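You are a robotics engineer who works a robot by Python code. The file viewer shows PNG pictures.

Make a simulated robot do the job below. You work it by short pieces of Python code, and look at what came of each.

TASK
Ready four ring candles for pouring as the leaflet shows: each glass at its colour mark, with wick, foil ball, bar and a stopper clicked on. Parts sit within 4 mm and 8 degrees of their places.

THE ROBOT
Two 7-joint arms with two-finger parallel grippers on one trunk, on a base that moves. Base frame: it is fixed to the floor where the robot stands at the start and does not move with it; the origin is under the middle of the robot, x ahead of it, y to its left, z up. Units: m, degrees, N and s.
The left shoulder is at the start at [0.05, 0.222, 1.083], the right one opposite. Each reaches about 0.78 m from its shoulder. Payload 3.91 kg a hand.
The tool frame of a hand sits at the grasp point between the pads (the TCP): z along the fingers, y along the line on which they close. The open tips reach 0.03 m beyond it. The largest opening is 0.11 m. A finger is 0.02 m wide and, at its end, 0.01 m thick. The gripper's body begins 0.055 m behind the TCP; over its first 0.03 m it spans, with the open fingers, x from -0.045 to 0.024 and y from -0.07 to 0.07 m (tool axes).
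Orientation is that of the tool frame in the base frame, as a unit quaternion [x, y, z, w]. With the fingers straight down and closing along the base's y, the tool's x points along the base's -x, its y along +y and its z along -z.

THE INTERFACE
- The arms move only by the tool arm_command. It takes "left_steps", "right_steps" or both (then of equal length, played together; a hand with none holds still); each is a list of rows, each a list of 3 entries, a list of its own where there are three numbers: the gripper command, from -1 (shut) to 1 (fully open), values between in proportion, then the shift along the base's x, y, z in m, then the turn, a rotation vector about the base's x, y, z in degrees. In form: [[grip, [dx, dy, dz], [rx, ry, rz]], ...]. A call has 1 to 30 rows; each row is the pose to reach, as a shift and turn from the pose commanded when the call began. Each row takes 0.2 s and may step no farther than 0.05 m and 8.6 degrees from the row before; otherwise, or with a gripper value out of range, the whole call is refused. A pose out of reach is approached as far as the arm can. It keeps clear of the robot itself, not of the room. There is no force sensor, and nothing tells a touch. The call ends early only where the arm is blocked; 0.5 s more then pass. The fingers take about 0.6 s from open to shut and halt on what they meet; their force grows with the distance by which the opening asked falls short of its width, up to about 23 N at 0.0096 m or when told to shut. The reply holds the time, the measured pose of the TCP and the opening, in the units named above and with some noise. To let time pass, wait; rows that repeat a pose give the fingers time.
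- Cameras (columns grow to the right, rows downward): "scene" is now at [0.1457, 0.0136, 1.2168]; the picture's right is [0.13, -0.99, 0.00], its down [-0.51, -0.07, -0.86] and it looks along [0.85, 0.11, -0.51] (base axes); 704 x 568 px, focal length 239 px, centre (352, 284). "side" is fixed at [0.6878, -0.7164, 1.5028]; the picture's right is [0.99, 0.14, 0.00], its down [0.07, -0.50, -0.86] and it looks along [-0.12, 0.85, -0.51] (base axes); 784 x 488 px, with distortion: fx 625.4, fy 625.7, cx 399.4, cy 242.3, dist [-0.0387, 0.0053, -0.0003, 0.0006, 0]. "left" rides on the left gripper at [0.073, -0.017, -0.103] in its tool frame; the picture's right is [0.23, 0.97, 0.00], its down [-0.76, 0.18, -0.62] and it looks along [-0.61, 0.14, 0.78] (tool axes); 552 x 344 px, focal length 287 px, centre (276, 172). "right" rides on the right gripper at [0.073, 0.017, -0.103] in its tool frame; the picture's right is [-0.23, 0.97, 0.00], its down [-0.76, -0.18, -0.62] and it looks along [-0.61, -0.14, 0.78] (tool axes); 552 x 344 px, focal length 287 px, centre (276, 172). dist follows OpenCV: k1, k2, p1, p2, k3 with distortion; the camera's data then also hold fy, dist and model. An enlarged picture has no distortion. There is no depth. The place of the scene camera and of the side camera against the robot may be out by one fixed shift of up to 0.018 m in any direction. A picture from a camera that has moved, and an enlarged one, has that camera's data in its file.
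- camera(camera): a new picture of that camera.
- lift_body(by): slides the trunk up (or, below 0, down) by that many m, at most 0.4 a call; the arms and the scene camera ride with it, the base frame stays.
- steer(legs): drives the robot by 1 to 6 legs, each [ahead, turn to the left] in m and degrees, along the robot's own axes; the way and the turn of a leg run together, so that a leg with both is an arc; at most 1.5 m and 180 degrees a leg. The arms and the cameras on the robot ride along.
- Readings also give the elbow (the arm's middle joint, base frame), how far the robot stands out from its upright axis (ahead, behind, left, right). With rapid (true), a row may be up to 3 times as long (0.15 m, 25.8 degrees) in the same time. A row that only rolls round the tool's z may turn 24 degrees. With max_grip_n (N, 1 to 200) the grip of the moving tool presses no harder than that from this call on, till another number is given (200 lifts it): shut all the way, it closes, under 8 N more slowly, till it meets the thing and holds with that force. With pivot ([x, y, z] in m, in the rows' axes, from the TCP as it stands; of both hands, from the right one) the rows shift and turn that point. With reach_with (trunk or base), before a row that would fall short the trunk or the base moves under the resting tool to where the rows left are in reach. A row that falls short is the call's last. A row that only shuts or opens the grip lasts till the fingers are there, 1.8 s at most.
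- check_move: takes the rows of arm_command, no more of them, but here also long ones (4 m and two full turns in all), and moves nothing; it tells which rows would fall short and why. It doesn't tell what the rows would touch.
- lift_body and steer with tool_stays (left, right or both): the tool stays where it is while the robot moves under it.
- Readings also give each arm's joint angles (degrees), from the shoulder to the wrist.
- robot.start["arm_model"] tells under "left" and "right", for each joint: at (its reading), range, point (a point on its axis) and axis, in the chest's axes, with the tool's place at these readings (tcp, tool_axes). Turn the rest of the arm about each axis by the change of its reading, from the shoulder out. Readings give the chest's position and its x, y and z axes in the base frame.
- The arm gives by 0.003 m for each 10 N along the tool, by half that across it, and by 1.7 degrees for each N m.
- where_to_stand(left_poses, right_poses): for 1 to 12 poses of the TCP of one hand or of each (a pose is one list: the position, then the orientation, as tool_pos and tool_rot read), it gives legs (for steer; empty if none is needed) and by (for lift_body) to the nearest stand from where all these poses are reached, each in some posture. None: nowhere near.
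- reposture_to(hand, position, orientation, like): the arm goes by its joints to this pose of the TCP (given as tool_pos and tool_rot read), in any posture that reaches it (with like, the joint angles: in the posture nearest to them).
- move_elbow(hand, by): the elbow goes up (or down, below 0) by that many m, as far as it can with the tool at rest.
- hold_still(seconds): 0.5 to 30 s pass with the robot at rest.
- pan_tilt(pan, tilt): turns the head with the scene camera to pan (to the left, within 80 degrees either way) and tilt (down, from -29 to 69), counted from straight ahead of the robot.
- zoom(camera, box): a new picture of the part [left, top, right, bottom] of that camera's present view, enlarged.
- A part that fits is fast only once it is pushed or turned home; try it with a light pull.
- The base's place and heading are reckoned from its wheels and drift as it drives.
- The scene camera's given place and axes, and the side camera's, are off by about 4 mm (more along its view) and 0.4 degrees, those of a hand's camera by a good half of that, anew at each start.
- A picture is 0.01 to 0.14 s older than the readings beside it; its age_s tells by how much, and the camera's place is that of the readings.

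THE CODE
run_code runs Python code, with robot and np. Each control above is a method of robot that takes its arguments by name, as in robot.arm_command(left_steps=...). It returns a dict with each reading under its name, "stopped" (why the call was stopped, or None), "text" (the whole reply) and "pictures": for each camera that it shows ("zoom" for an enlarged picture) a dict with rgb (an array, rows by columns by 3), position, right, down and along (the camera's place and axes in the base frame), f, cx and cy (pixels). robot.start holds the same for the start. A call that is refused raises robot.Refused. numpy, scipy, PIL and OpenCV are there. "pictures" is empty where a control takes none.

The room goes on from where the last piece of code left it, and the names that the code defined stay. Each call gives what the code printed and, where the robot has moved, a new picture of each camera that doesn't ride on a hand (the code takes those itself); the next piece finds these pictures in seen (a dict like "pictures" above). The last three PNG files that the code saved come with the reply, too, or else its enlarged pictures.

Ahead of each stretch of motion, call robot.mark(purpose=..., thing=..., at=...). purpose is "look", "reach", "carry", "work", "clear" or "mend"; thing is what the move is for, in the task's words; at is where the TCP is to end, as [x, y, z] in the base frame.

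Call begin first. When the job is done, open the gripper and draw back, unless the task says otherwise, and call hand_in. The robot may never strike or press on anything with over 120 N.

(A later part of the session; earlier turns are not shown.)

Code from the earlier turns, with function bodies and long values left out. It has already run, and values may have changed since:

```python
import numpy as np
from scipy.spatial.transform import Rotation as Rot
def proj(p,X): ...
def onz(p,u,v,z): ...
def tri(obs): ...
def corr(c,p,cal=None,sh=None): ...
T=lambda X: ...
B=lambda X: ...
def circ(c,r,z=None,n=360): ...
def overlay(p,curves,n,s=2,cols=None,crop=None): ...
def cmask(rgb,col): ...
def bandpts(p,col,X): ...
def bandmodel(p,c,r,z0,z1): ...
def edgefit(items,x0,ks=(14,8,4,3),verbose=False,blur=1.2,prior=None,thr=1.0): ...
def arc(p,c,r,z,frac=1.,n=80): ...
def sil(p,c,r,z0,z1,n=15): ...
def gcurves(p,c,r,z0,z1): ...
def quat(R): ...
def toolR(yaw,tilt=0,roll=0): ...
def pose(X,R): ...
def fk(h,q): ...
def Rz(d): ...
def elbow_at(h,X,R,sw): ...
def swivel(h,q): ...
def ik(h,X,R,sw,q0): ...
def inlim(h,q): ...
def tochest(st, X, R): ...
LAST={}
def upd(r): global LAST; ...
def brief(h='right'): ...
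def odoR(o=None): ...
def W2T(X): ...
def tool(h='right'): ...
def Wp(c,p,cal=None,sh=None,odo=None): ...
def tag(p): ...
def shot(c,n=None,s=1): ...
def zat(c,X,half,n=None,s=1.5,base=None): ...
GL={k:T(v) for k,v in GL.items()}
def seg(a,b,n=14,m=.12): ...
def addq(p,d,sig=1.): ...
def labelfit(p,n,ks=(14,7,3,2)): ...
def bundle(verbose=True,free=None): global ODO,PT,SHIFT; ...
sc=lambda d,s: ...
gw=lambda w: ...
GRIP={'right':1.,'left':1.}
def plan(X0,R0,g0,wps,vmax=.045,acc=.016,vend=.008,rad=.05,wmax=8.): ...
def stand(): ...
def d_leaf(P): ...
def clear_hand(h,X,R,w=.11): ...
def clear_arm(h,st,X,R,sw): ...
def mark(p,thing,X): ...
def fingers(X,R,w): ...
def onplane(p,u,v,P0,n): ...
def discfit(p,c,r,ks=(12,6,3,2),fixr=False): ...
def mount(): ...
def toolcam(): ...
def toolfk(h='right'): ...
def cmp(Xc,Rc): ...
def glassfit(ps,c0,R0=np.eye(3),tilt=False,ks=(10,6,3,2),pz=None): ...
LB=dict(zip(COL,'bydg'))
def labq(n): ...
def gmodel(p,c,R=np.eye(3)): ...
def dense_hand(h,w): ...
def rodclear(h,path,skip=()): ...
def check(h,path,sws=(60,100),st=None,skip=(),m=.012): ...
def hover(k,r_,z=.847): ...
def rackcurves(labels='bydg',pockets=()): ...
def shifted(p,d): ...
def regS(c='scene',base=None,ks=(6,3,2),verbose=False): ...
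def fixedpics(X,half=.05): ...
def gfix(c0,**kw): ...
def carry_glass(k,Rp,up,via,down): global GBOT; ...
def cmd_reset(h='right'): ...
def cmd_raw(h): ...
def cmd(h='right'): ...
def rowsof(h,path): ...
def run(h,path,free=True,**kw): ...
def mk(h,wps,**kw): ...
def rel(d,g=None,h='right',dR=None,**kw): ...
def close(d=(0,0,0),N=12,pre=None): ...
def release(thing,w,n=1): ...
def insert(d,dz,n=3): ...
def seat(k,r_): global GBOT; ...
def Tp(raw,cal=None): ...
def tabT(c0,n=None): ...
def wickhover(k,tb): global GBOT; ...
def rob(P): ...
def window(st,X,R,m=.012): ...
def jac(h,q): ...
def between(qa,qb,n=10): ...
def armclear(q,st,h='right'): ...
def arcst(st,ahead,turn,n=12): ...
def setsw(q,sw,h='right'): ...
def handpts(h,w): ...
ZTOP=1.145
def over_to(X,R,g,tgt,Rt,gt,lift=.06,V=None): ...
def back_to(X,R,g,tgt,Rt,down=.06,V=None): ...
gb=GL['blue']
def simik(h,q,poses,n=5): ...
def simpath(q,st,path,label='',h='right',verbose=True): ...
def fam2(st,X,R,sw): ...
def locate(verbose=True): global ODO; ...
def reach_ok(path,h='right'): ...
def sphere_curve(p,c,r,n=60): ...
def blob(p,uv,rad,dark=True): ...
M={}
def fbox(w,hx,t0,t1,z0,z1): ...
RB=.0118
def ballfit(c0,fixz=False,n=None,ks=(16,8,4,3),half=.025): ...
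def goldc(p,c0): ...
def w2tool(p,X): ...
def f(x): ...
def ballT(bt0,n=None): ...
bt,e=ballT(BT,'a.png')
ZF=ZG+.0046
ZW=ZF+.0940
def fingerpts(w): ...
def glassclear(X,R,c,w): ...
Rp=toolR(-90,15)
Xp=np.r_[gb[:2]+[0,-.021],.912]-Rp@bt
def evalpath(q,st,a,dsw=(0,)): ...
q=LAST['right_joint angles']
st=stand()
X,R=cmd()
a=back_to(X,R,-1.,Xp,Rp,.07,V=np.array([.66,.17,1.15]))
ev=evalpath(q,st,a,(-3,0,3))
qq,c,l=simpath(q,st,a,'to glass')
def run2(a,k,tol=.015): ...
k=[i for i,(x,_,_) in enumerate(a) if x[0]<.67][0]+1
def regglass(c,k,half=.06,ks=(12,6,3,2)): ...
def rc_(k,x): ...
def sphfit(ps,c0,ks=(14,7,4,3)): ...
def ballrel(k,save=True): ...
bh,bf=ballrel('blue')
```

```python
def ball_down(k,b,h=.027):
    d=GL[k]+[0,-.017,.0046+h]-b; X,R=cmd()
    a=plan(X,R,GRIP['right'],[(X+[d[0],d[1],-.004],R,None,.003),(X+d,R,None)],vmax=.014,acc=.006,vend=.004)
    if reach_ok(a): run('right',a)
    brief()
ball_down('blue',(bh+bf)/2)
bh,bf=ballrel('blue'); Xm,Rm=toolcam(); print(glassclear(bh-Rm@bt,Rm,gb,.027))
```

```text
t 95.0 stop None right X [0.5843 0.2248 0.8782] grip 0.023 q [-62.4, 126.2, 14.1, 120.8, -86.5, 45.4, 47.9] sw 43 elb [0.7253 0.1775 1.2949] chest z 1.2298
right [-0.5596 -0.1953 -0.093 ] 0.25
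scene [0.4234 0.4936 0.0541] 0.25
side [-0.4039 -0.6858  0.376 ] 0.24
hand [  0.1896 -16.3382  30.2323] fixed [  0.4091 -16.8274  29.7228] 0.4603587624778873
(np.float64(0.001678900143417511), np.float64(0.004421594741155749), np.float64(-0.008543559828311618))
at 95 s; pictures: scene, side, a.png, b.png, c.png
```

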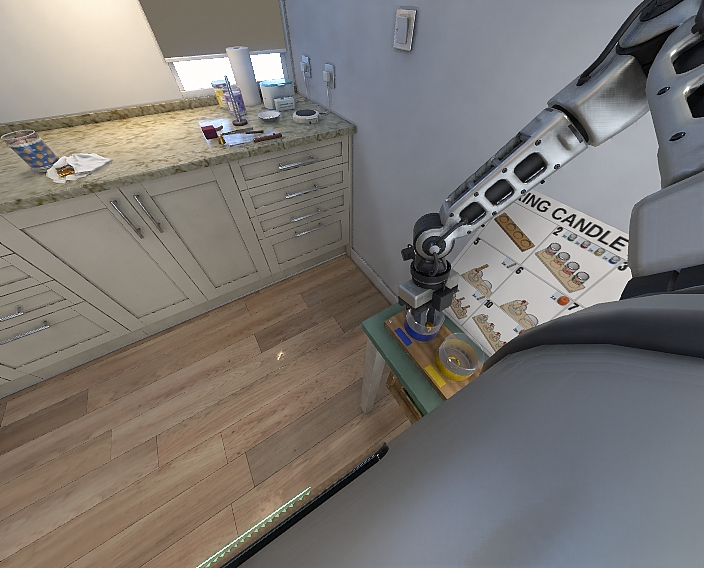

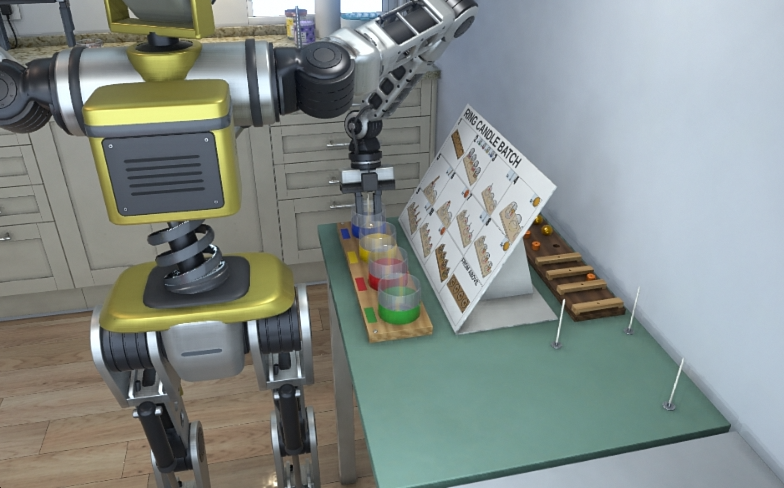

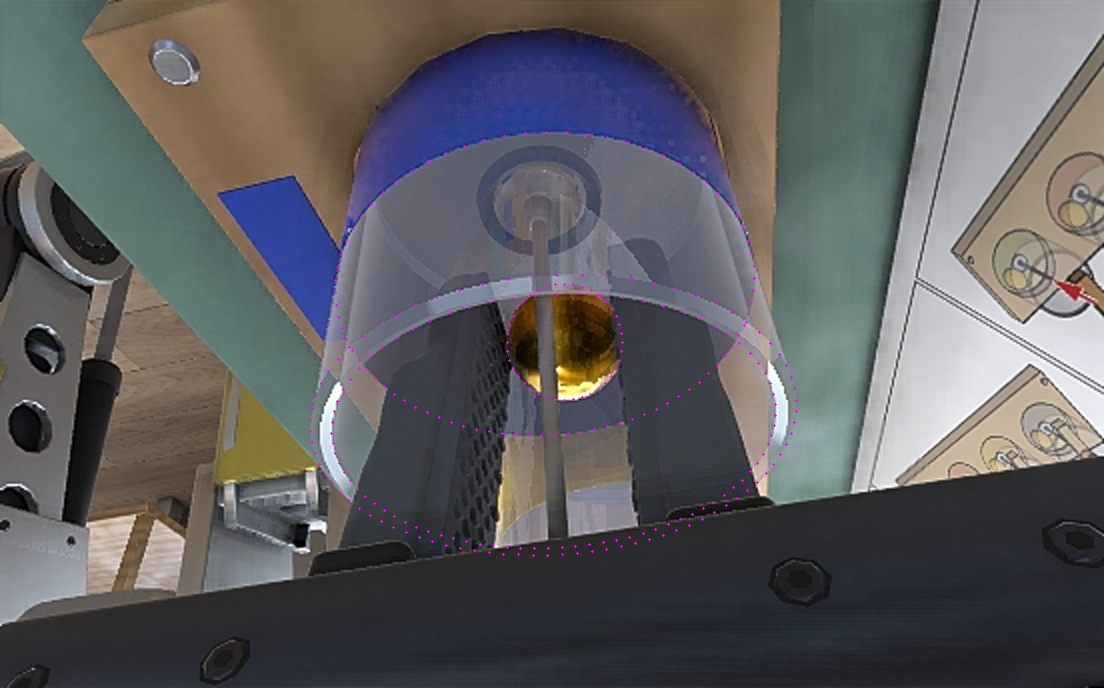

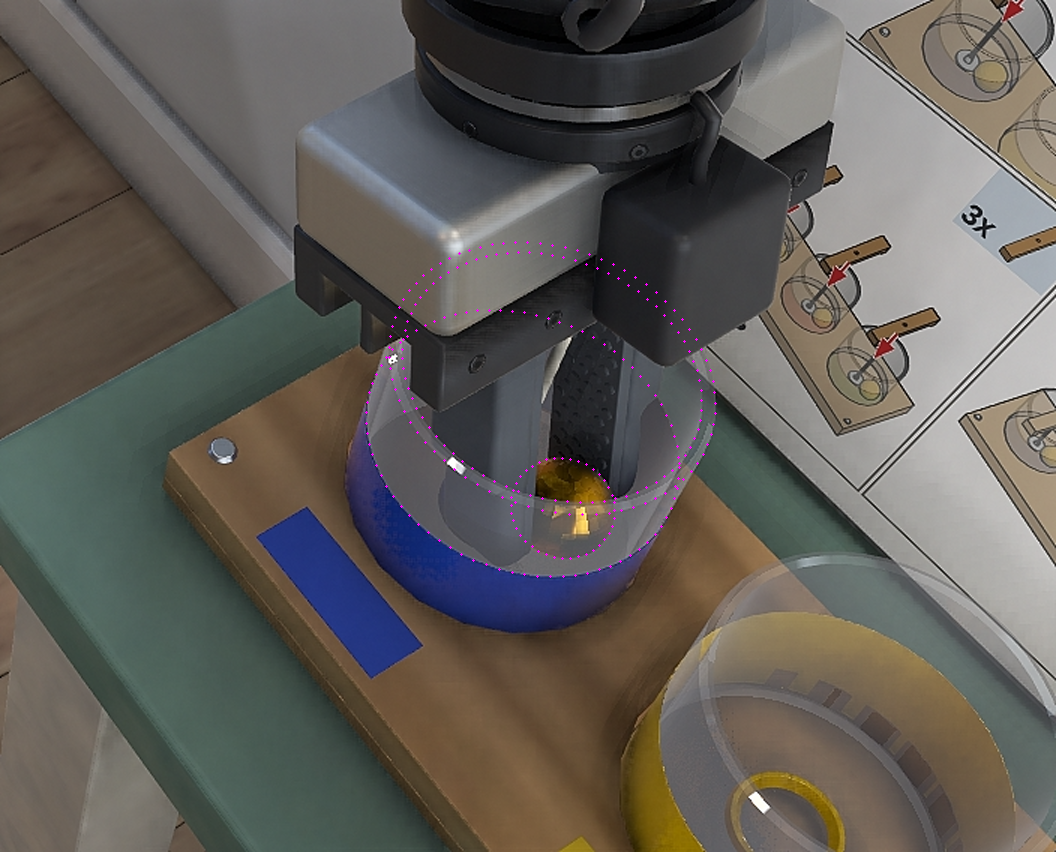

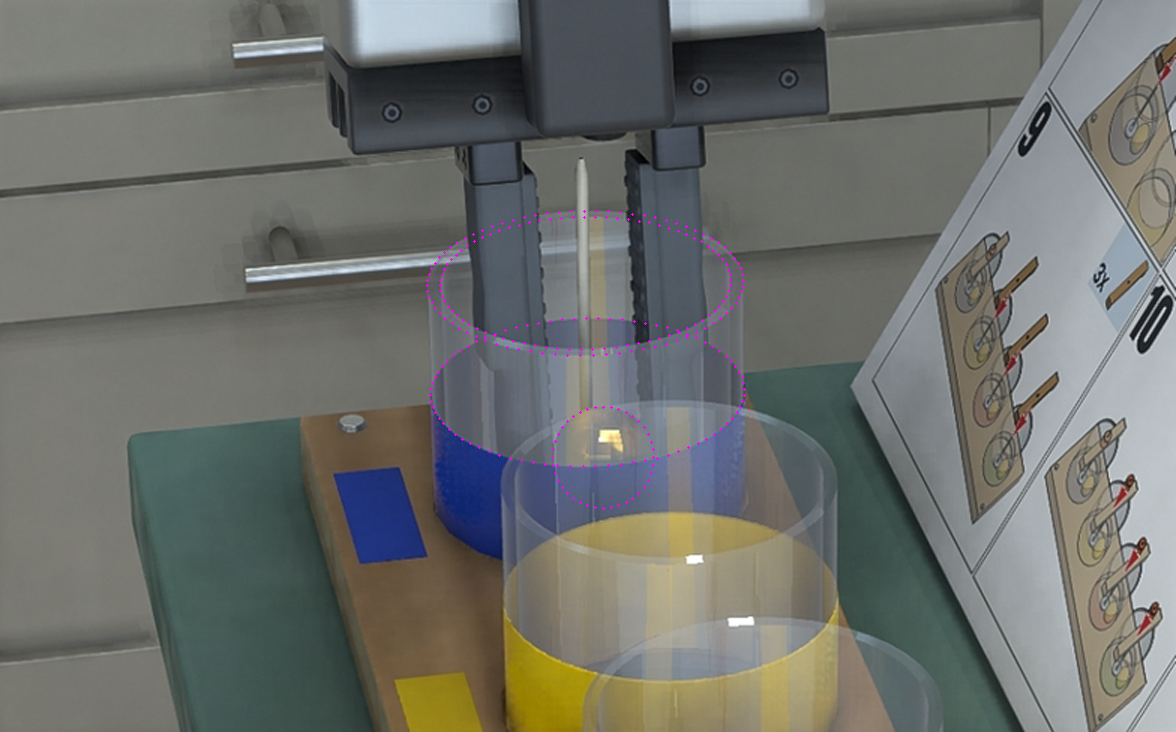

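```python
release('foil ball',.027,2); brief()
def ballrest(k,cams=('right','scene'),save=True):
    c0=GL[k]+[0,-.0215,.0046+RB]; ps=[regglass(c,k,.045)[0] for c in cams]
    best=None
    for a in np.radians([0,-15,15,-30,30]):
        c=GL[k]+[.0215*np.sin(a),-.0215*np.cos(a),.0046+RB]
        x,e=edgefit([(p,lambda x,p=p:[sphere_curve(p,x,RB,90)]) for p in ps],c,ks=(14,7,4,3),prior=lambda x:(x[2]-c[2])*2000)
        if best is None or e<best[1]: best=(x,e)
    print('ball at',(best[0]-GL[k])*1000,best[1])
    if save:
        for p,n in zip(ps,('a.png','b.png')): overlay(p,[sphere_curve(p,best[0],RB,40)],n,2 if p['cam']=='right' else 1.5)
    return best[0]
ballrest('blue');
```

```text
t 95.8 stop None right X [0.5841 0.2248 0.8782] grip 0.0272 q [-62.4, 126.2, 14.1, 120.8, -86.5, 45.4, 47.9] sw 43 elb [0.7253 0.1775 1.2949] chest z 1.2298
ball at [ -0.696  -22.102   16.9892] 0.5030516380527159
at 96 s; pictures: scene, side, a.png, b.png
```

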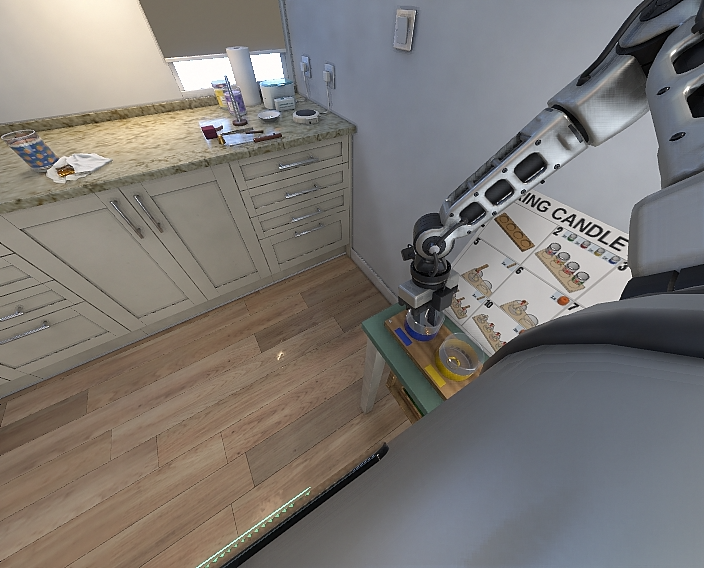

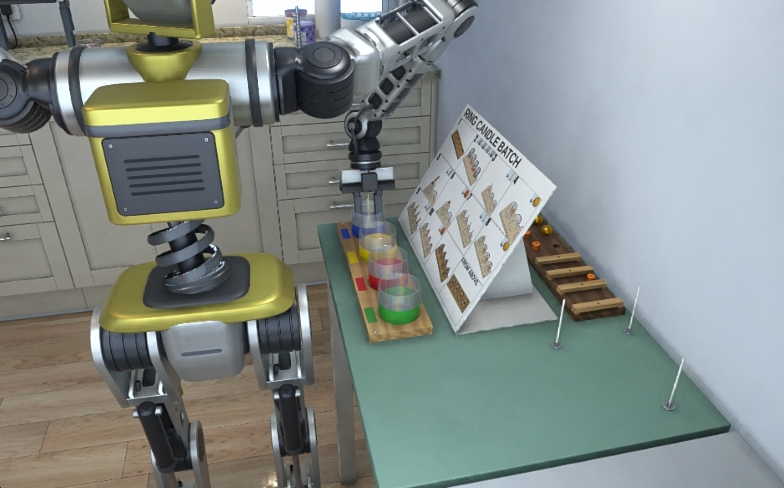

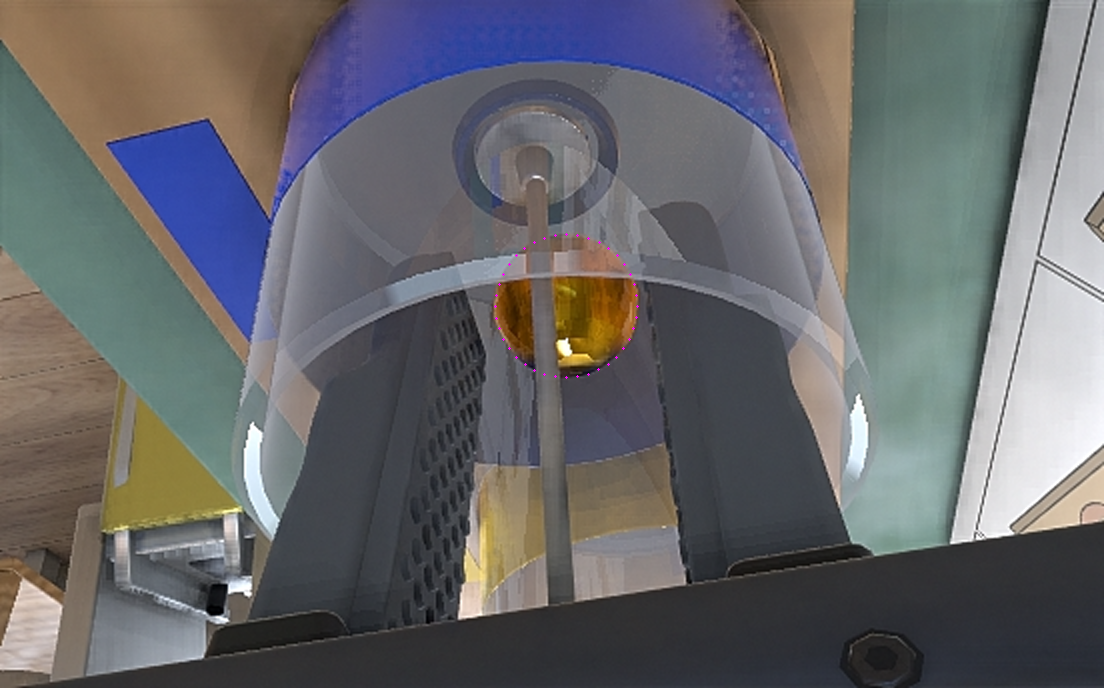

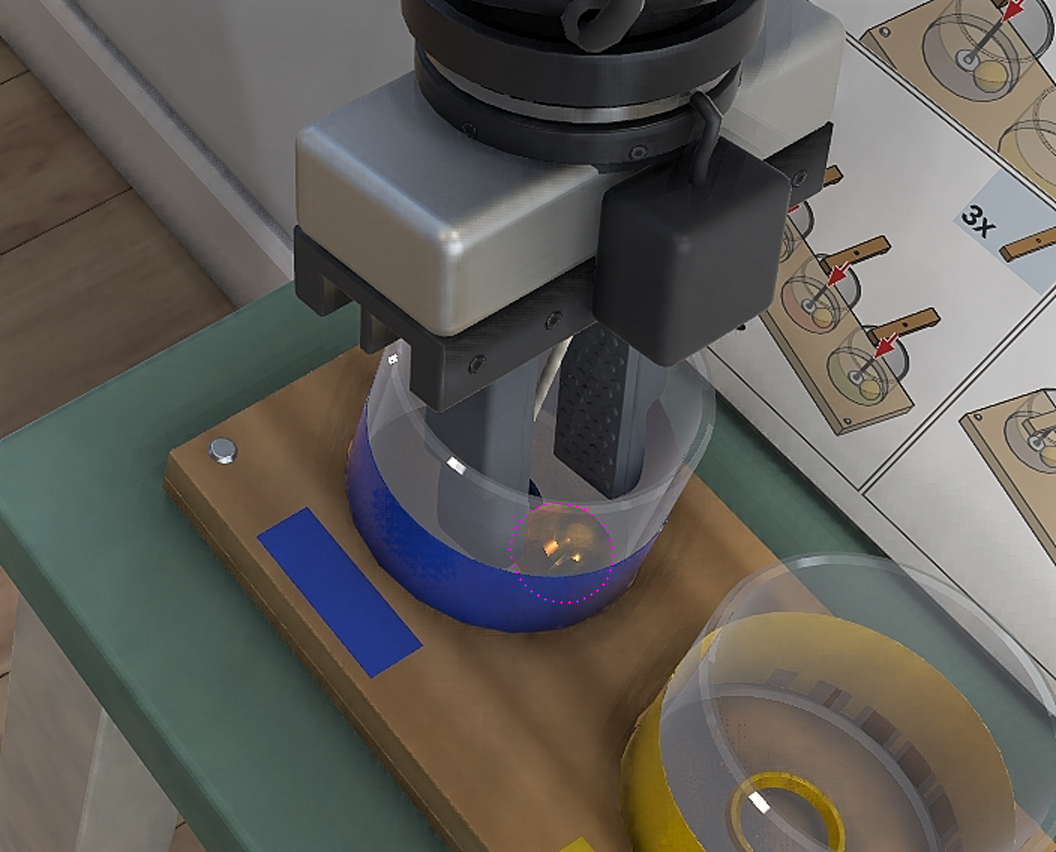

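```python
ZB=.848
HT={k:onz(M[k][0][0],*M[k][0][1],ZB if k[:2]!='ba' or k[2]=='r' else .8467) for k in M}; ST={k:onz(M[k][1][0],*M[k][1][1],ZB if k[:2]!='ba' or k[2]=='r' else .8467) for k in M}
for k in M: print(k,HT[k],ST[k])
Rt=toolR(-90); tgt=np.r_[HT['bar4'][:2],.866]
X,R=cmd(); st=stand(); q=LAST['right_joint angles']; g=GRIP['right']
def out_of_glass(X,R,g): return plan(X,R,g,[(X+[0,0,.085],R,g)],vmax=.03,acc=.008,vend=.03)
up=out_of_glass(X,R,g)
for V in([.66,.17,1.135],[.68,.16,1.135],[.70,.15,1.14]):
    a=up+plan(*up[-1],[(up[-1][0]+[0,0,.03],None,None,.02),(np.array(V),Rt,gw(.07),.1),(np.array([tgt[0],tgt[1],ZTOP]),Rt,1.,.06),(tgt,Rt,1.)],acc=.03,vend=.006)
    simpath(q,st,a,str(V)); print(np.round(evalpath(q,st,a,(-3,3)),3).tolist())
```

```text
bar1 [ 0.9341 -0.1219  0.848 ] [ 0.9324 -0.1236  0.848 ]
bar2 [ 0.9345 -0.061   0.848 ] [ 0.9326 -0.0622  0.848 ]
bar3 [ 0.9343 -0.0117  0.848 ] [ 0.9322 -0.0128  0.848 ]
bar4 [0.9341 0.0377 0.848 ] [0.9321 0.0371 0.848 ]
stx [ 0.9646 -0.0383  0.848 ] [ 0.963  -0.0391  0.848 ]
st1 [0.9122 0.0968 0.848 ] [0.91   0.0965 0.848 ]
ball1 [0.9593 0.098  0.8467] [0.9558 0.0955 0.8467]
ball2 [0.9581 0.1462 0.8467] [0.9554 0.145  0.8467]
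ball3 [0.9579 0.1955 0.8467] [0.9584 0.1963 0.8467]
[0.66, 0.17, 1.135] n23 arm 0.018(r22) 0.043 hand 0.020 0.016 lim 4(J2 r11) sing 22 err 0.000 sw 41..64 end 41 [  67.  112. -120.   77.  -63.   44.  -50.]
[[0.019, 21.376, 3.599, 0.0, 40.478, 65.504, 111.376], [0.017, 20.037, 4.411, 0.0, 43.376, 69.636, 112.262]]
[0.68, 0.16, 1.135] n23 arm 0.019(r22) 0.043 hand 0.020 0.016 lim 4(J2 r11) sing 21 err 0.000 sw 41..63 end 41 [  66.  111. -119.   77.  -62.   43.  -51.]
[[0.019, 21.137, 3.016, 0.0, 39.672, 64.314, 111.137], [0.017, 20.139, 4.411, 0.0, 42.46, 68.354, 111.978]]
[0.7, 0.15, 1.14] n23 arm 0.019(r22) 0.043 hand 0.022 0.016 lim 3(J2 r11) sing 21 err 0.000 sw 40..63 end 40 [  65.  111. -119.   77.  -61.   43.  -51.]
[[0.02, 21.015, 2.57, 0.0, 39.257, 63.694, 111.015], [0.018, 20.138, 4.411, 0.0, 42.0, 67.702, 111.836]]
at 96 s; pictures: none, as the robot has not moved
```

```python
hov=tgt+[0,0,.03]
a=up+plan(*up[-1],[(up[-1][0]+[0,0,.03],None,None,.02),(np.array([.69,.155,1.14]),Rt,gw(.07),.1),(np.array([tgt[0]-.002,tgt[1],ZTOP+.005]),Rt,1.,.06),(hov,Rt,1.)],acc=.03,vend=.006)
qq,c,l=simpath(q,st,a,'to bar')
BL,BW=.092,.015
def barcurves(c,R,hole=True):
    Q=np.array([[-BL/2,-BW/2,0],[BL/2,-BW/2,0],[BL/2,BW/2,0],[-BL/2,BW/2,0]])@R.T+c
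    return [seg(Q[i],Q[(i+1)%4],(30,8)[i%2],(.05,.15)[i%2]) for i in range(4)]+([circ(np.zeros(3),.0021,None,24)@R.T+c] if hole else [])
def barfit(p,c0,R0=np.eye(3),ks=(10,5,3,2),free=False,pz=300):
    u,ar=blob(p,proj(p,c0)[0],.0062*p['f']/np.linalg.norm(c0-p['position'])); c0=onz(p,*u,c0[2])
    mkR=lambda x:Rot.from_rotvec(x[3:]).as_matrix()@R0
    x,e=edgefit([(p,lambda x:barcurves(x[:3],mkR(x)))],np.r_[c0,0,0,0],ks=ks,prior=lambda x:np.r_[(x[2]-c0[2])*pz,x[3]*1e3,x[4]*(30 if free else 1e3)])
    return x[:3],mkR(x),np.degrees(x[3:]),e
if c>.012 and reach_ok(a):
    mark('reach','bar',tgt)
    if run('right',a):
        brief(); print(armclear(LAST['right_joint angles'],stand()))
        p=zat('right',HT['bar4'],.04); cb,Rb_,an,e=barfit(p,HT['bar4']); print(cb,an,e,w2tool(p,cb)); overlay(p,barcurves(cb,Rb_),'a.png',2)
        zat('side',[.88,.04,1.0],.18,'b.png',1.5)
```

```text
to bar     n22 arm 0.034(r21) 0.043 hand 0.026 0.016 lim 3(J2 r11) sing 25 err 0.000 sw 43..64 end 45 [  63.  115. -112.   80.  -65.   48.  -49.]
t 100.8 stop None right X [0.9347 0.0371 0.8957] grip 0.1098 q [73.7, 116.9, -115.8, 79.5, -71.9, 52.4, -46.9] sw 52 elb [ 0.7527 -0.1094  1.257 ] chest z 1.2321
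(np.float64(0.028769611357852283), np.float64(0.04166579625289961), array([ 0.7538, -0.1083,  1.2565]))
[0.9343 0.0393 0.849 ] [-0.011  -0.0045  0.3757] 0.4342729471304177 [-0.0009  0.0005  0.0463]
at 101 s; pictures: scene, side, a.png, b.png
```

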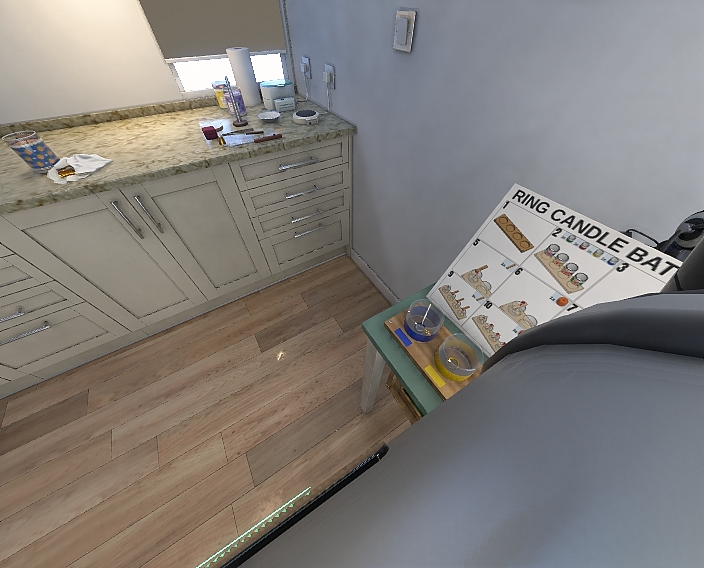

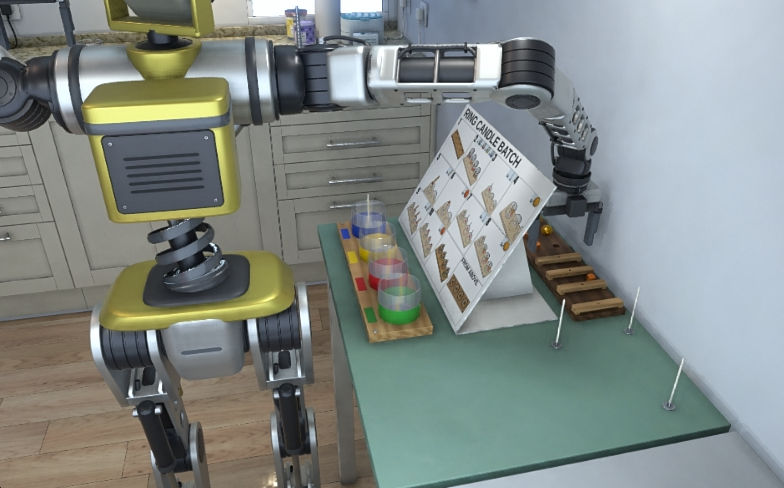

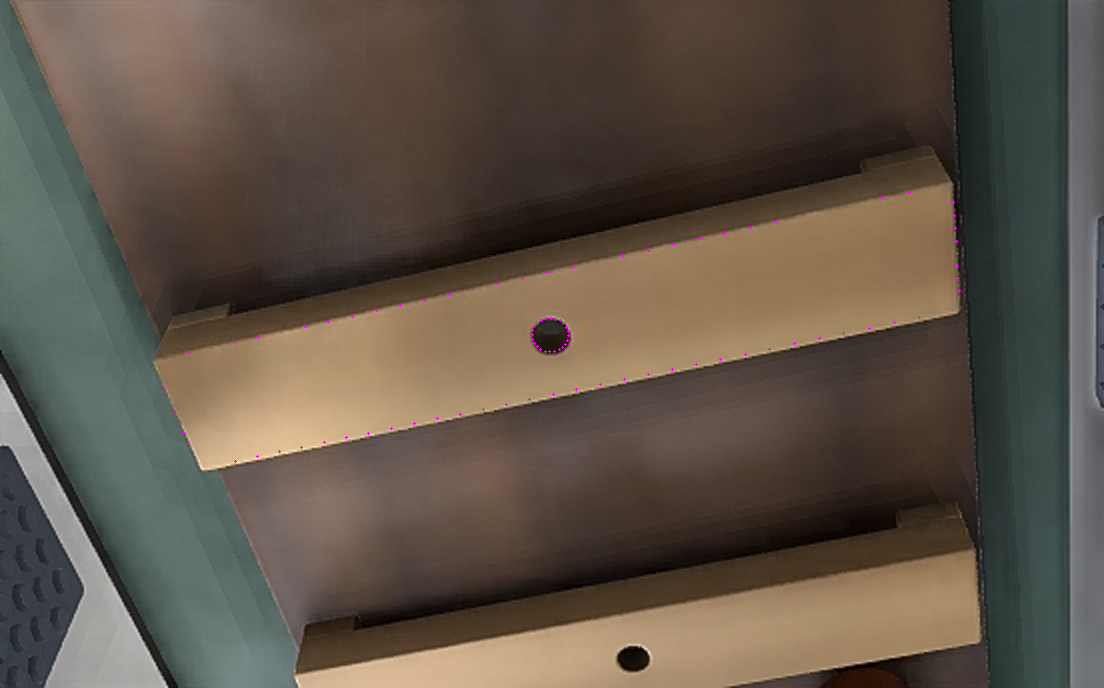

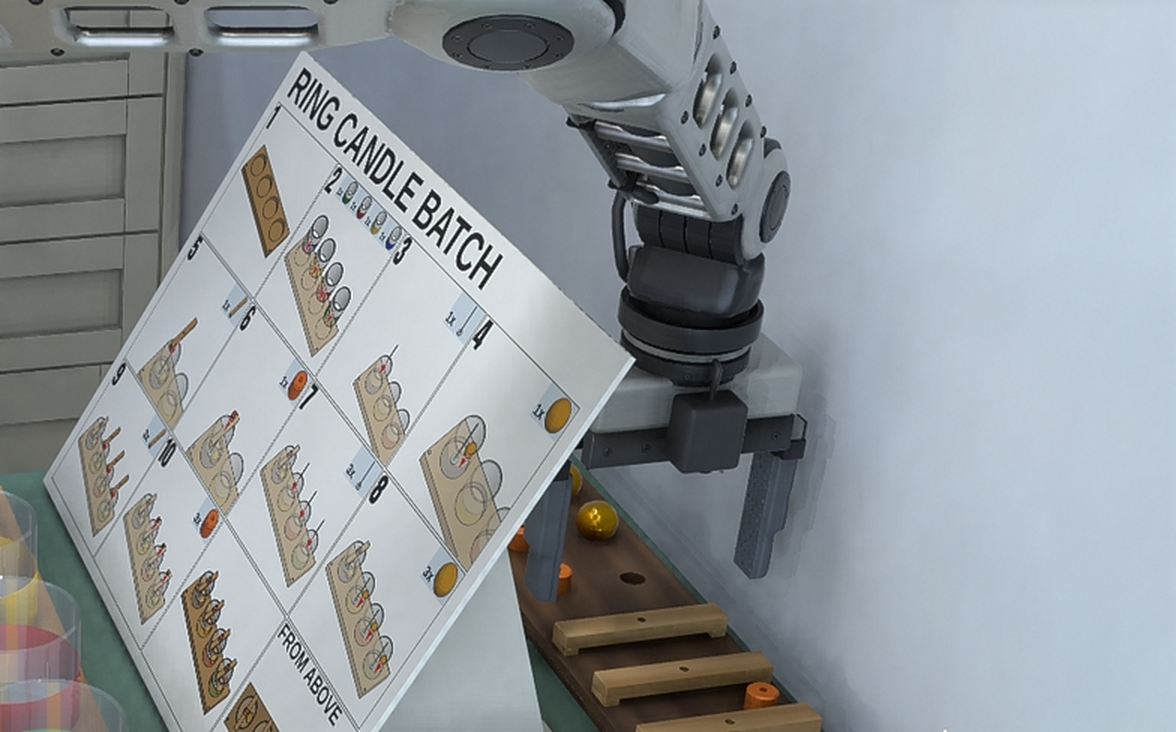

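```python
def barT(c0,n=None):
    """bar's top middle and axes in the tool frame"""
    Xm,Rm=toolcam(); raw=zat('right',Xm+Rm@c0,.036)['raw']; q=Tp(raw); R0=np.array([[0,1,0],[1,0,0],[0,0,-1.]])
    u,ar=blob(q,proj(q,c0)[0],.006*q['f']/np.linalg.norm(c0-q['position'])); c1=onz(q,*u,c0[2])
    mkR=lambda x:Rot.from_rotvec(x[3:]).as_matrix()@R0
    x,e=edgefit([(q,lambda x:barcurves(x[:3],mkR(x)))],np.r_[c1,0,0,0],ks=(10,5,3,2),prior=lambda x:np.r_[(x[2]-c0[2])*300,x[3]*100,x[4]*300])
    if n: overlay(q,barcurves(x[:3],mkR(x)),n,2)
    return x[:3],np.degrees(x[3:]),e
BART=np.array([0,0,.0165]); Xm,Rm=toolcam(); d=Rm@(w2tool(p,cb)-BART); X,R=cmd()
a=plan(X,R,1.,[(X+d,R,gw(.104))],vmax=.02,vend=.005); qq,c,l=simpath(LAST['right_joint angles'],stand(),a,'down')
if c>.009 and reach_ok(a):
    run('right',a); brief(); print(barT(BART))
    close(N=12); brief(); br,ang,e=barT(BART,'a.png'); print(br,ang,e)
    zat('side',[.9,.04,.93],.12,'b.png',1.5)
```

```text
down       n3 arm 0.013(r2) 0.042 hand 0.065 0.015 lim 23(J3 r2) sing 23 err 0.000 sw 48..51 end 48 [  77.  113. -124.   76.  -69.   48.  -48.]
t 101.8 stop None right X [0.9352 0.0379 0.8658] grip 0.1032 q [77.4, 113.6, -123.5, 76.2, -69.6, 48.4, -48.4] sw 49 elb [ 0.7607 -0.0986  1.242 ] chest z 1.231
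(array([0.0005, 0.0005, 0.015 ]), array([ 2.8246, -3.368 ,  1.0195]), np.float64(0.2680739137538047))
t 102.6 stop None right X [0.9352 0.0379 0.8658] grip 0.0935 q [77.4, 113.6, -123.5, 76.2, -69.6, 48.3, -48.4] sw 49 elb [ 0.7585 -0.0938  1.2407] chest z 1.2311
[0.0005 0.0007 0.0151] [-1.8433 -3.5961 -1.5705] 0.25716609666654433
at 103 s; pictures: scene, side, a.png, b.png
```

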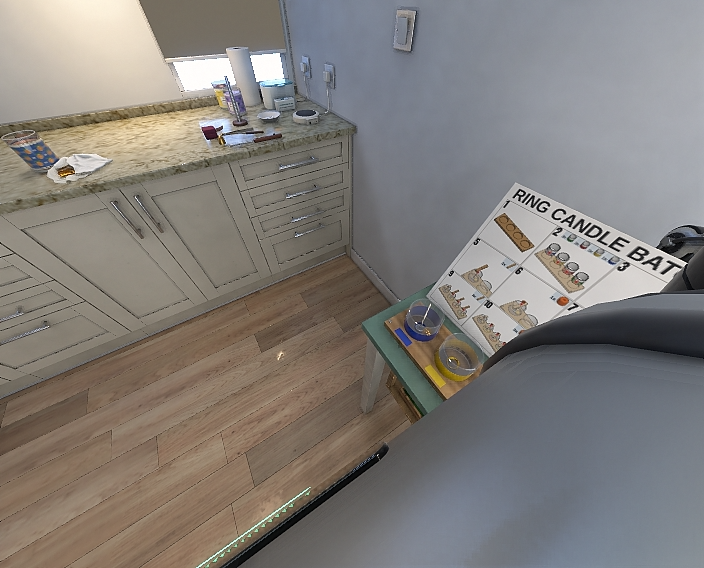

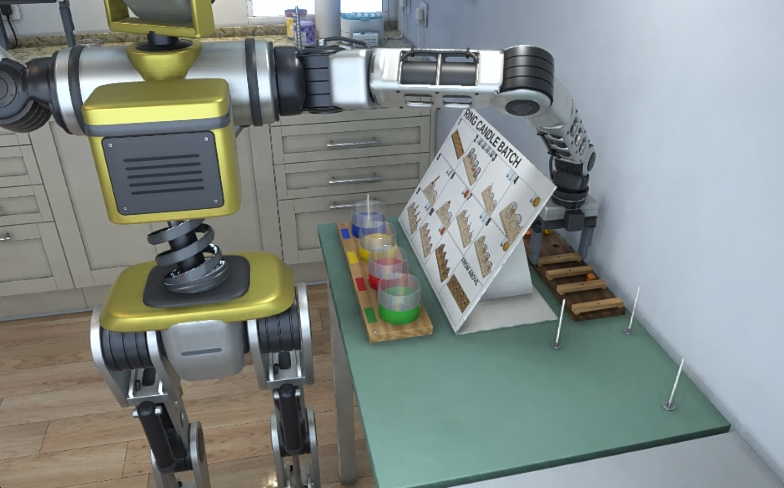

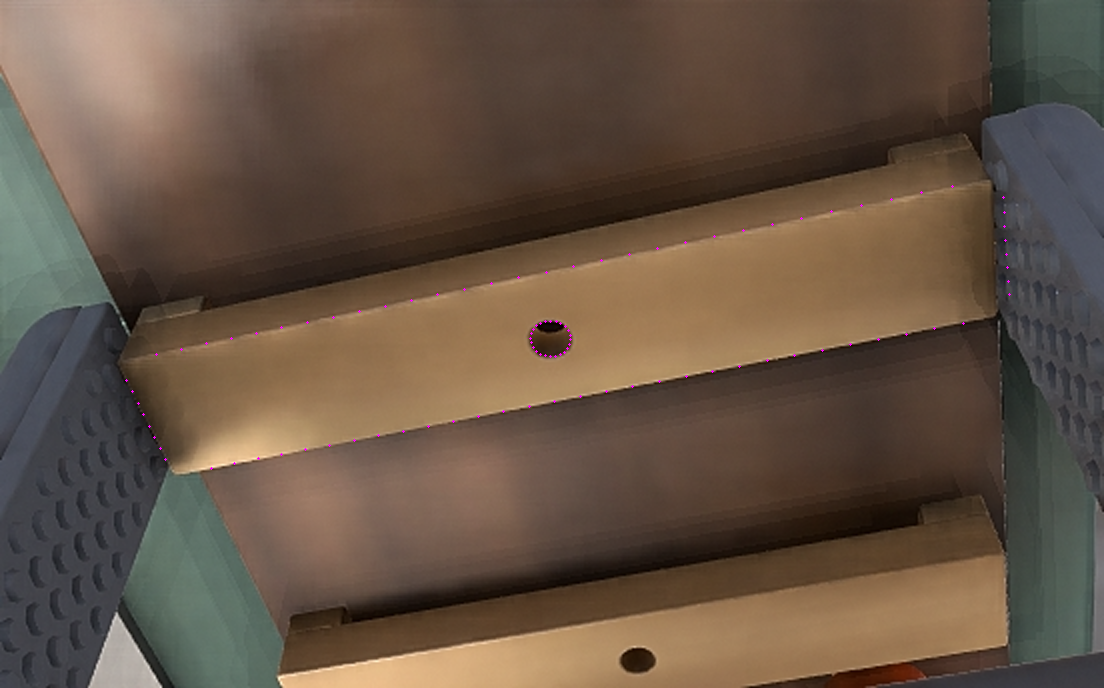

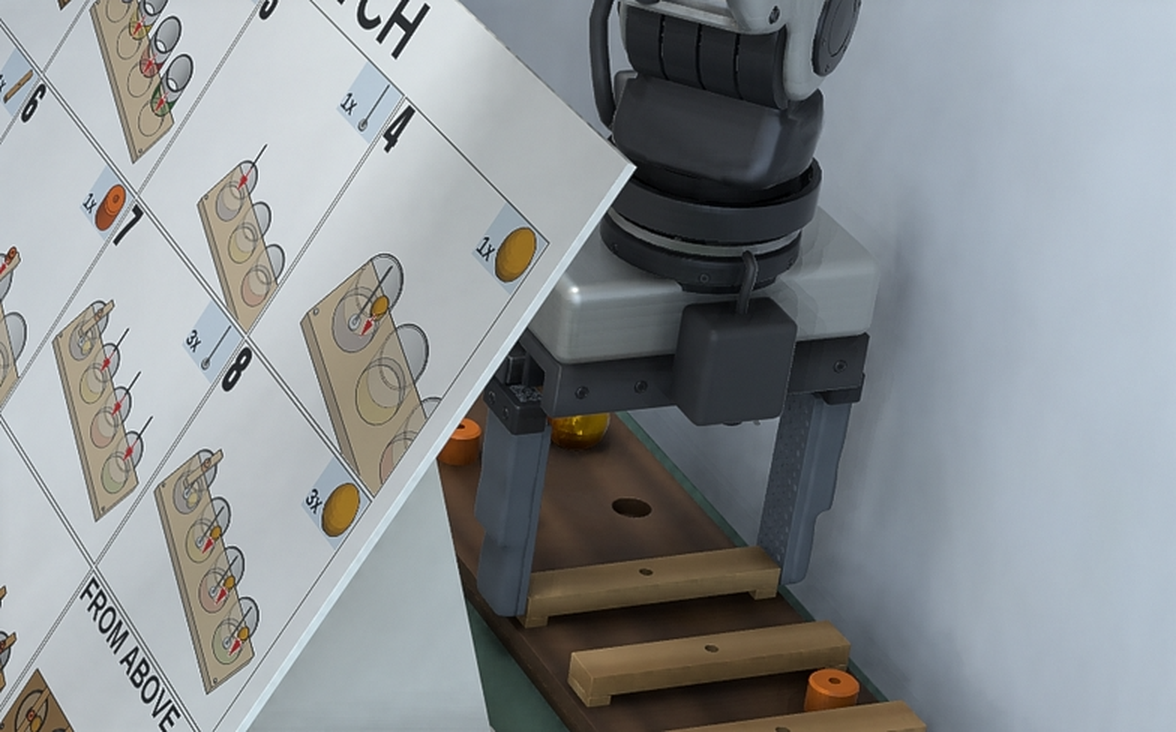

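```python
def barT(c0,n=None):
    Xm,Rm=toolcam(); raw=zat('right',Xm+Rm@c0,.036)['raw']; q=Tp(raw); R0=np.array([[0,1,0],[1,0,0],[0,0,-1.]])
    u,ar=blob(q,proj(q,c0)[0],.006*q['f']/np.linalg.norm(c0-q['position'])); c1=onz(q,*u,c0[2]) if ar>40 else c0
    mkR=lambda x:Rot.from_rotvec([0,0,x[3]]).as_matrix()@R0
    x,e=edgefit([(q,lambda x:barcurves(x[:3],mkR(x)))],np.r_[c0,0],ks=(12,6,3,2),prior=lambda x:np.r_[(x[2]-c0[2])*300])
    if n: overlay(q,barcurves(x[:3],mkR(x)),n,2)
    return x[:3],np.degrees(x[3]),e
br,ang,e=barT(np.array([.0005,0,.0155])); print(br,ang,e)
Xp=np.r_[gb[:2],ZW+.0085+.007]-Rt@br
X,R=cmd(); q=LAST['right_joint angles']; st=stand()
for V in([.66,.17,1.15],[.68,.14,1.15],[.66,.2,1.15]):
    a=back_to(X,R,-1.,Xp,Rt,.04,V=np.array(V)); print(V,np.round(evalpath(q,st,a,(-4,0,4)),3).tolist())
a=back_to(X,R,-1.,Xp,Rt,.04,V=np.array([.66,.17,1.15])); qq,c,l=simpath(q,st,a,'to glass')
k=[i for i,(x,_,_) in enumerate(a) if x[0]<.68][0]+1; print(k,a[k-1][0]); qq,c,l=simpath(q,st,a[:k],'first')
mark('carry','bar',Xp-[0,0,.037])
if c>.012 and reach_ok(a) and run2(a,k):
    print(barT(br)); zat('right',gb+[0,0,.1],.04,'a.png',2); zat('side',gb+[0,0,.09],.05,'b.png',1.5); zat('scene',gb+[0,0,.08],.05,'c.png',1.5)
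```

```text
[0.0027 0.0011 0.0113] -0.5441320135714282 0.2649901932204941
[0.66, 0.17, 1.15] [[0.025, 0.234, 2.289, 0.0, 82.831, -0.159, 88.434], [0.022, 0.124, 2.29, 0.0, 82.01, 17.495, 89.092], [0.018, 0.098, 2.291, 0.0, 81.769, 28.34, 89.249]]
[0.68, 0.14, 1.15] [[0.024, 0.153, 1.374, 0.0, 82.397, 6.73, 88.796], [0.022, 0.099, 1.375, 0.0, 81.907, 21.617, 89.163], [0.018, 0.081, 1.376, 0.0, 81.713, 31.567, 89.281]]
[0.66, 0.2, 1.15] [[0.025, 0.271, 3.707, 0.0, 82.952, -1.534, 88.33], [0.022, 0.137, 3.709, 0.0, 82.033, 16.672, 89.076], [0.018, 0.108, 3.711, 0.0, 81.782, 27.635, 89.242]]
to glass   n20 arm 0.022(r0) 0.042 hand 0.032 0.015 lim 2(J4 r15) sing 0 err 0.000 sw 51..82 end 82 [  18.   89.  -39.  138. -107.   76.   49.]
14 [0.6573 0.1753 1.1194]
first      n14 arm 0.022(r0) 0.042 hand 0.032 0.015 lim 6(J4 r13) sing 26 err 0.000 sw 51..74 end 70 [ 45. 128. -42. 138. -65.  78.  17.]
t 105.9 stop None right X [0.6566 0.1762 1.1191] grip 0.0935 q [50.7, 123.7, -43.9, 137.4, -67.4, 82.3, 19.4] sw 75 elb [ 0.7352 -0.1009  1.3392] chest z 1.2312
[[0.064, 0.083, 2.31, 0.0, 81.875, 23.695, 89.169], [0.064, 0.077, 2.311, 0.0, 81.797, 27.464, 89.217], [0.064, 0.072, 2.311, 0.0, 81.731, 31.081, 89.255]]
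t 107.6 stop None right X [0.5847 0.2261 0.9563] grip 0.0935 q [26.1, 89.3, -47.9, 137.5, -106.7, 75.9, 48.6] sw 82 elb [0.7822 0.0275 1.2202] chest z 1.2312
(np.float64(0.06416834375532196), np.float64(0.1711515527530048), array([0.7808, 0.0293, 1.22  ]))
(array([-0.0014,  0.0003,  0.0175]), np.float64(-0.46548432051107835), np.float64(0.26846984652088424))
at 108 s; pictures: scene, side, a.png, b.png, c.png
```

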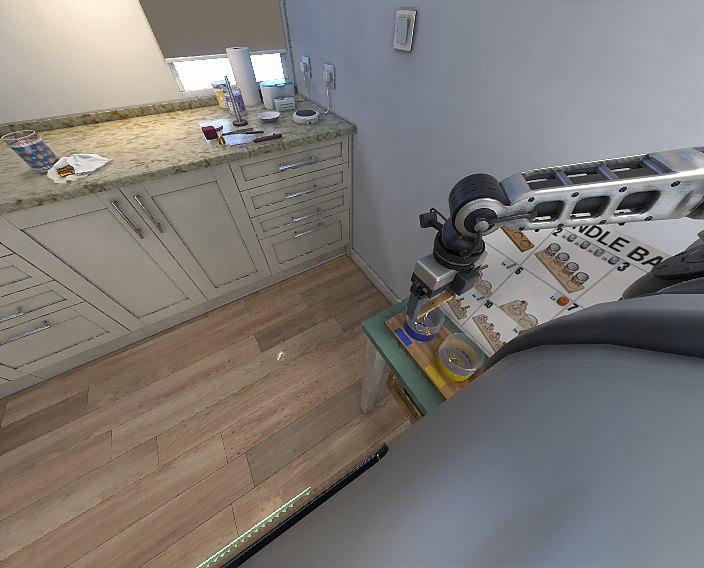

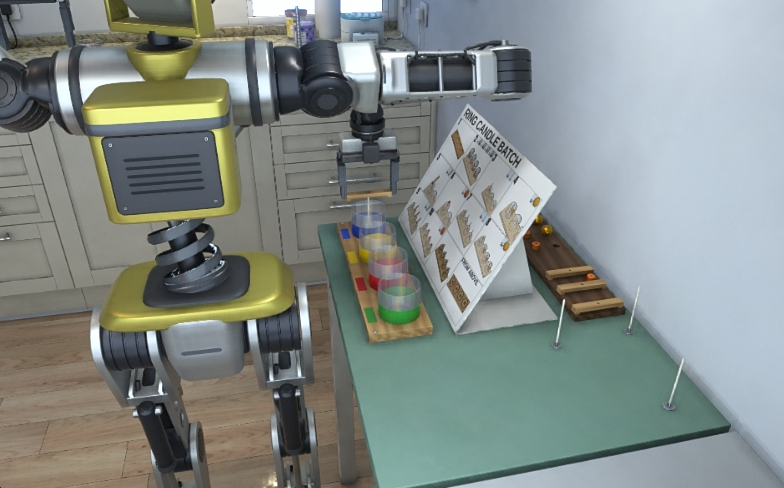

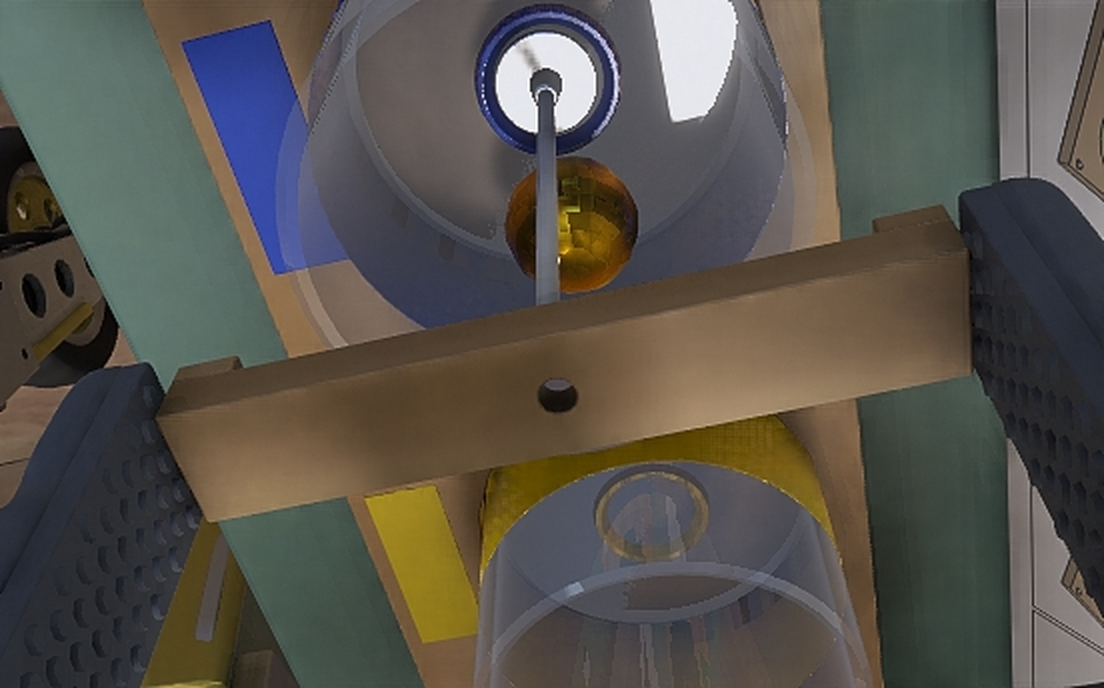

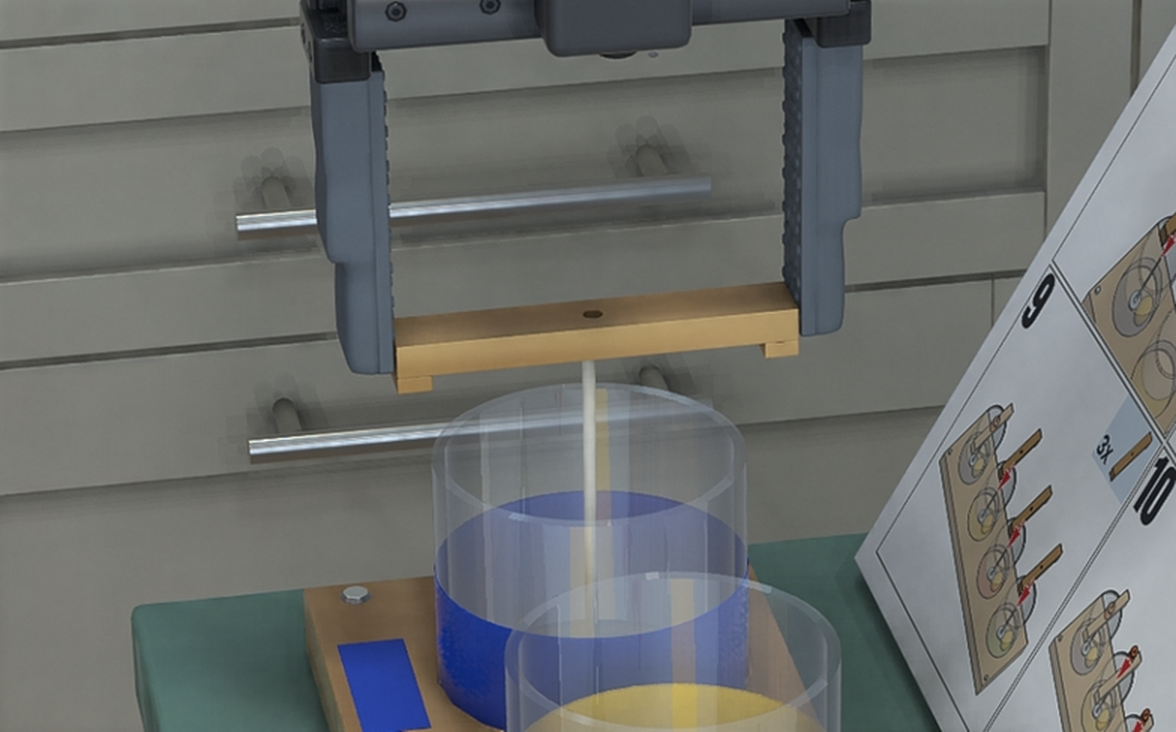

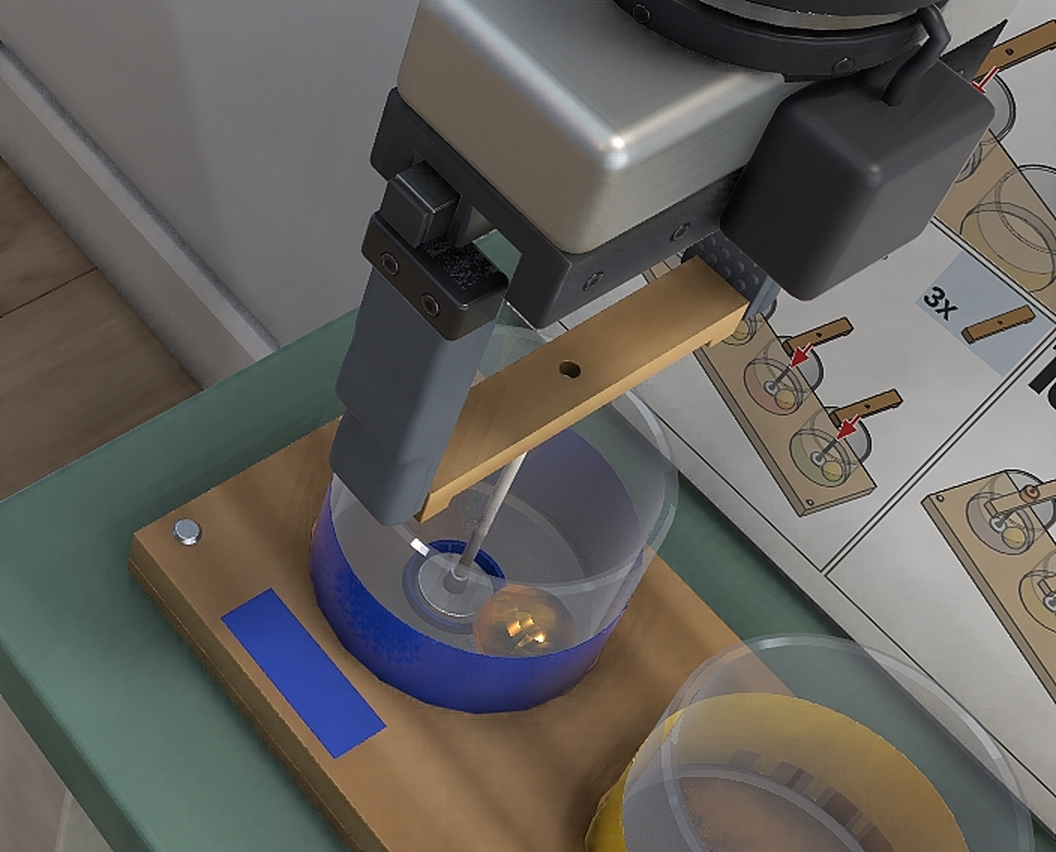

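```python
def regpics(k,X,half=.03,cams=('right','scene','side')):
    """sharp pictures round X, each tied to glass k"""
    out={}
    for c in cams:
        q,x,e=regglass(c,k,.07 if c=='right' else .055)
        if c=='side': x=x*0
        p=zat(c,np.asarray(X)+x,half); p=dict(p); p['position']=p['position']-x; out[c]=p; out[c+'_x']=x
    return out
def rodcurves(p,a,b,r=.0016,n=25):
    t=np.linspace(0,1,n)[:,None]; C=a+t*(b-a); e=np.cross(b-a,C-p['position']); e/=np.linalg.norm(e,axis=1)[:,None]
    return [C+r*e,C-r*e]
def rodfit(k,P,zr,x0=None):
    """wick axis: offsets at the floor and at the tip; zr = visible height range per camera"""
    c=GL[k]; pt=lambda x,z:np.r_[c[:2]+x[:2]+(x[2:]-x[:2])*(z-ZF)/(ZW-ZF),z]
    x,e=edgefit([(P[cn],lambda x,cn=cn:rodcurves(P[cn],pt(x,zr[cn][0]),pt(x,zr[cn][1]))) for cn in zr],np.zeros(4) if x0 is None else x0,ks=(6,4,3,2),prior=lambda x:x[:2]*500)
    return x,e,pt
P=regpics('blue',gb+[0,0,.075],.045); print({c:P[c+'_x']*1000 for c in('right','scene')})
x,e,pt=rodfit('blue',P,{'right':(.85,.895),'scene':(.85,.895),'side':(.885,.92)}); print('wick',x*1000,e)
Xm,Rm=toolcam(); h0=Xm+Rm@[-.0014,0,.0175]-P['right_x']; ob=[]
for c in('right','scene','side'):
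    u,ar=blob(P[c],proj(P[c],h0)[0],.005*P[c]['f']/np.linalg.norm(h0-P[c]['position'])); ob.append((P[c],*u)); print(c,u,ar)
hole,res=tri(ob[1:]); print('hole',hole-gb,res,'with hand',tri(ob),'tip',pt(x,ZW))
for c,n in(('right','a.png'),('scene','b.png'),('side','c.png')): overlay(P[c],rodcurves(P[c],pt(x,ZF),pt(x,ZW))+barcurves(hole,np.eye(3)),n,2 if c=='right' else 1.5)
```

```text
{'right': array([-1.2301, -0.5941,  0.4414]), 'scene': array([0.3876, 0.5157, 0.0229])}
wick [-0.5251 -0.1849  0.5098 -0.8475] 0.2653734955878768
right [282.5979 244.134 ] 194
scene [384.0769 239.9519] 104
side [393.6129 170.8065] 62
hole [ 0.0006 -0.0035  0.105 ] [0.0002 0.0002] with hand (array([0.5858, 0.2262, 0.9351]), array([0.0003, 0.0001, 0.0003])) tip [0.5856 0.229  0.9286]
at 108 s; pictures: a.png, b.png, c.png
```

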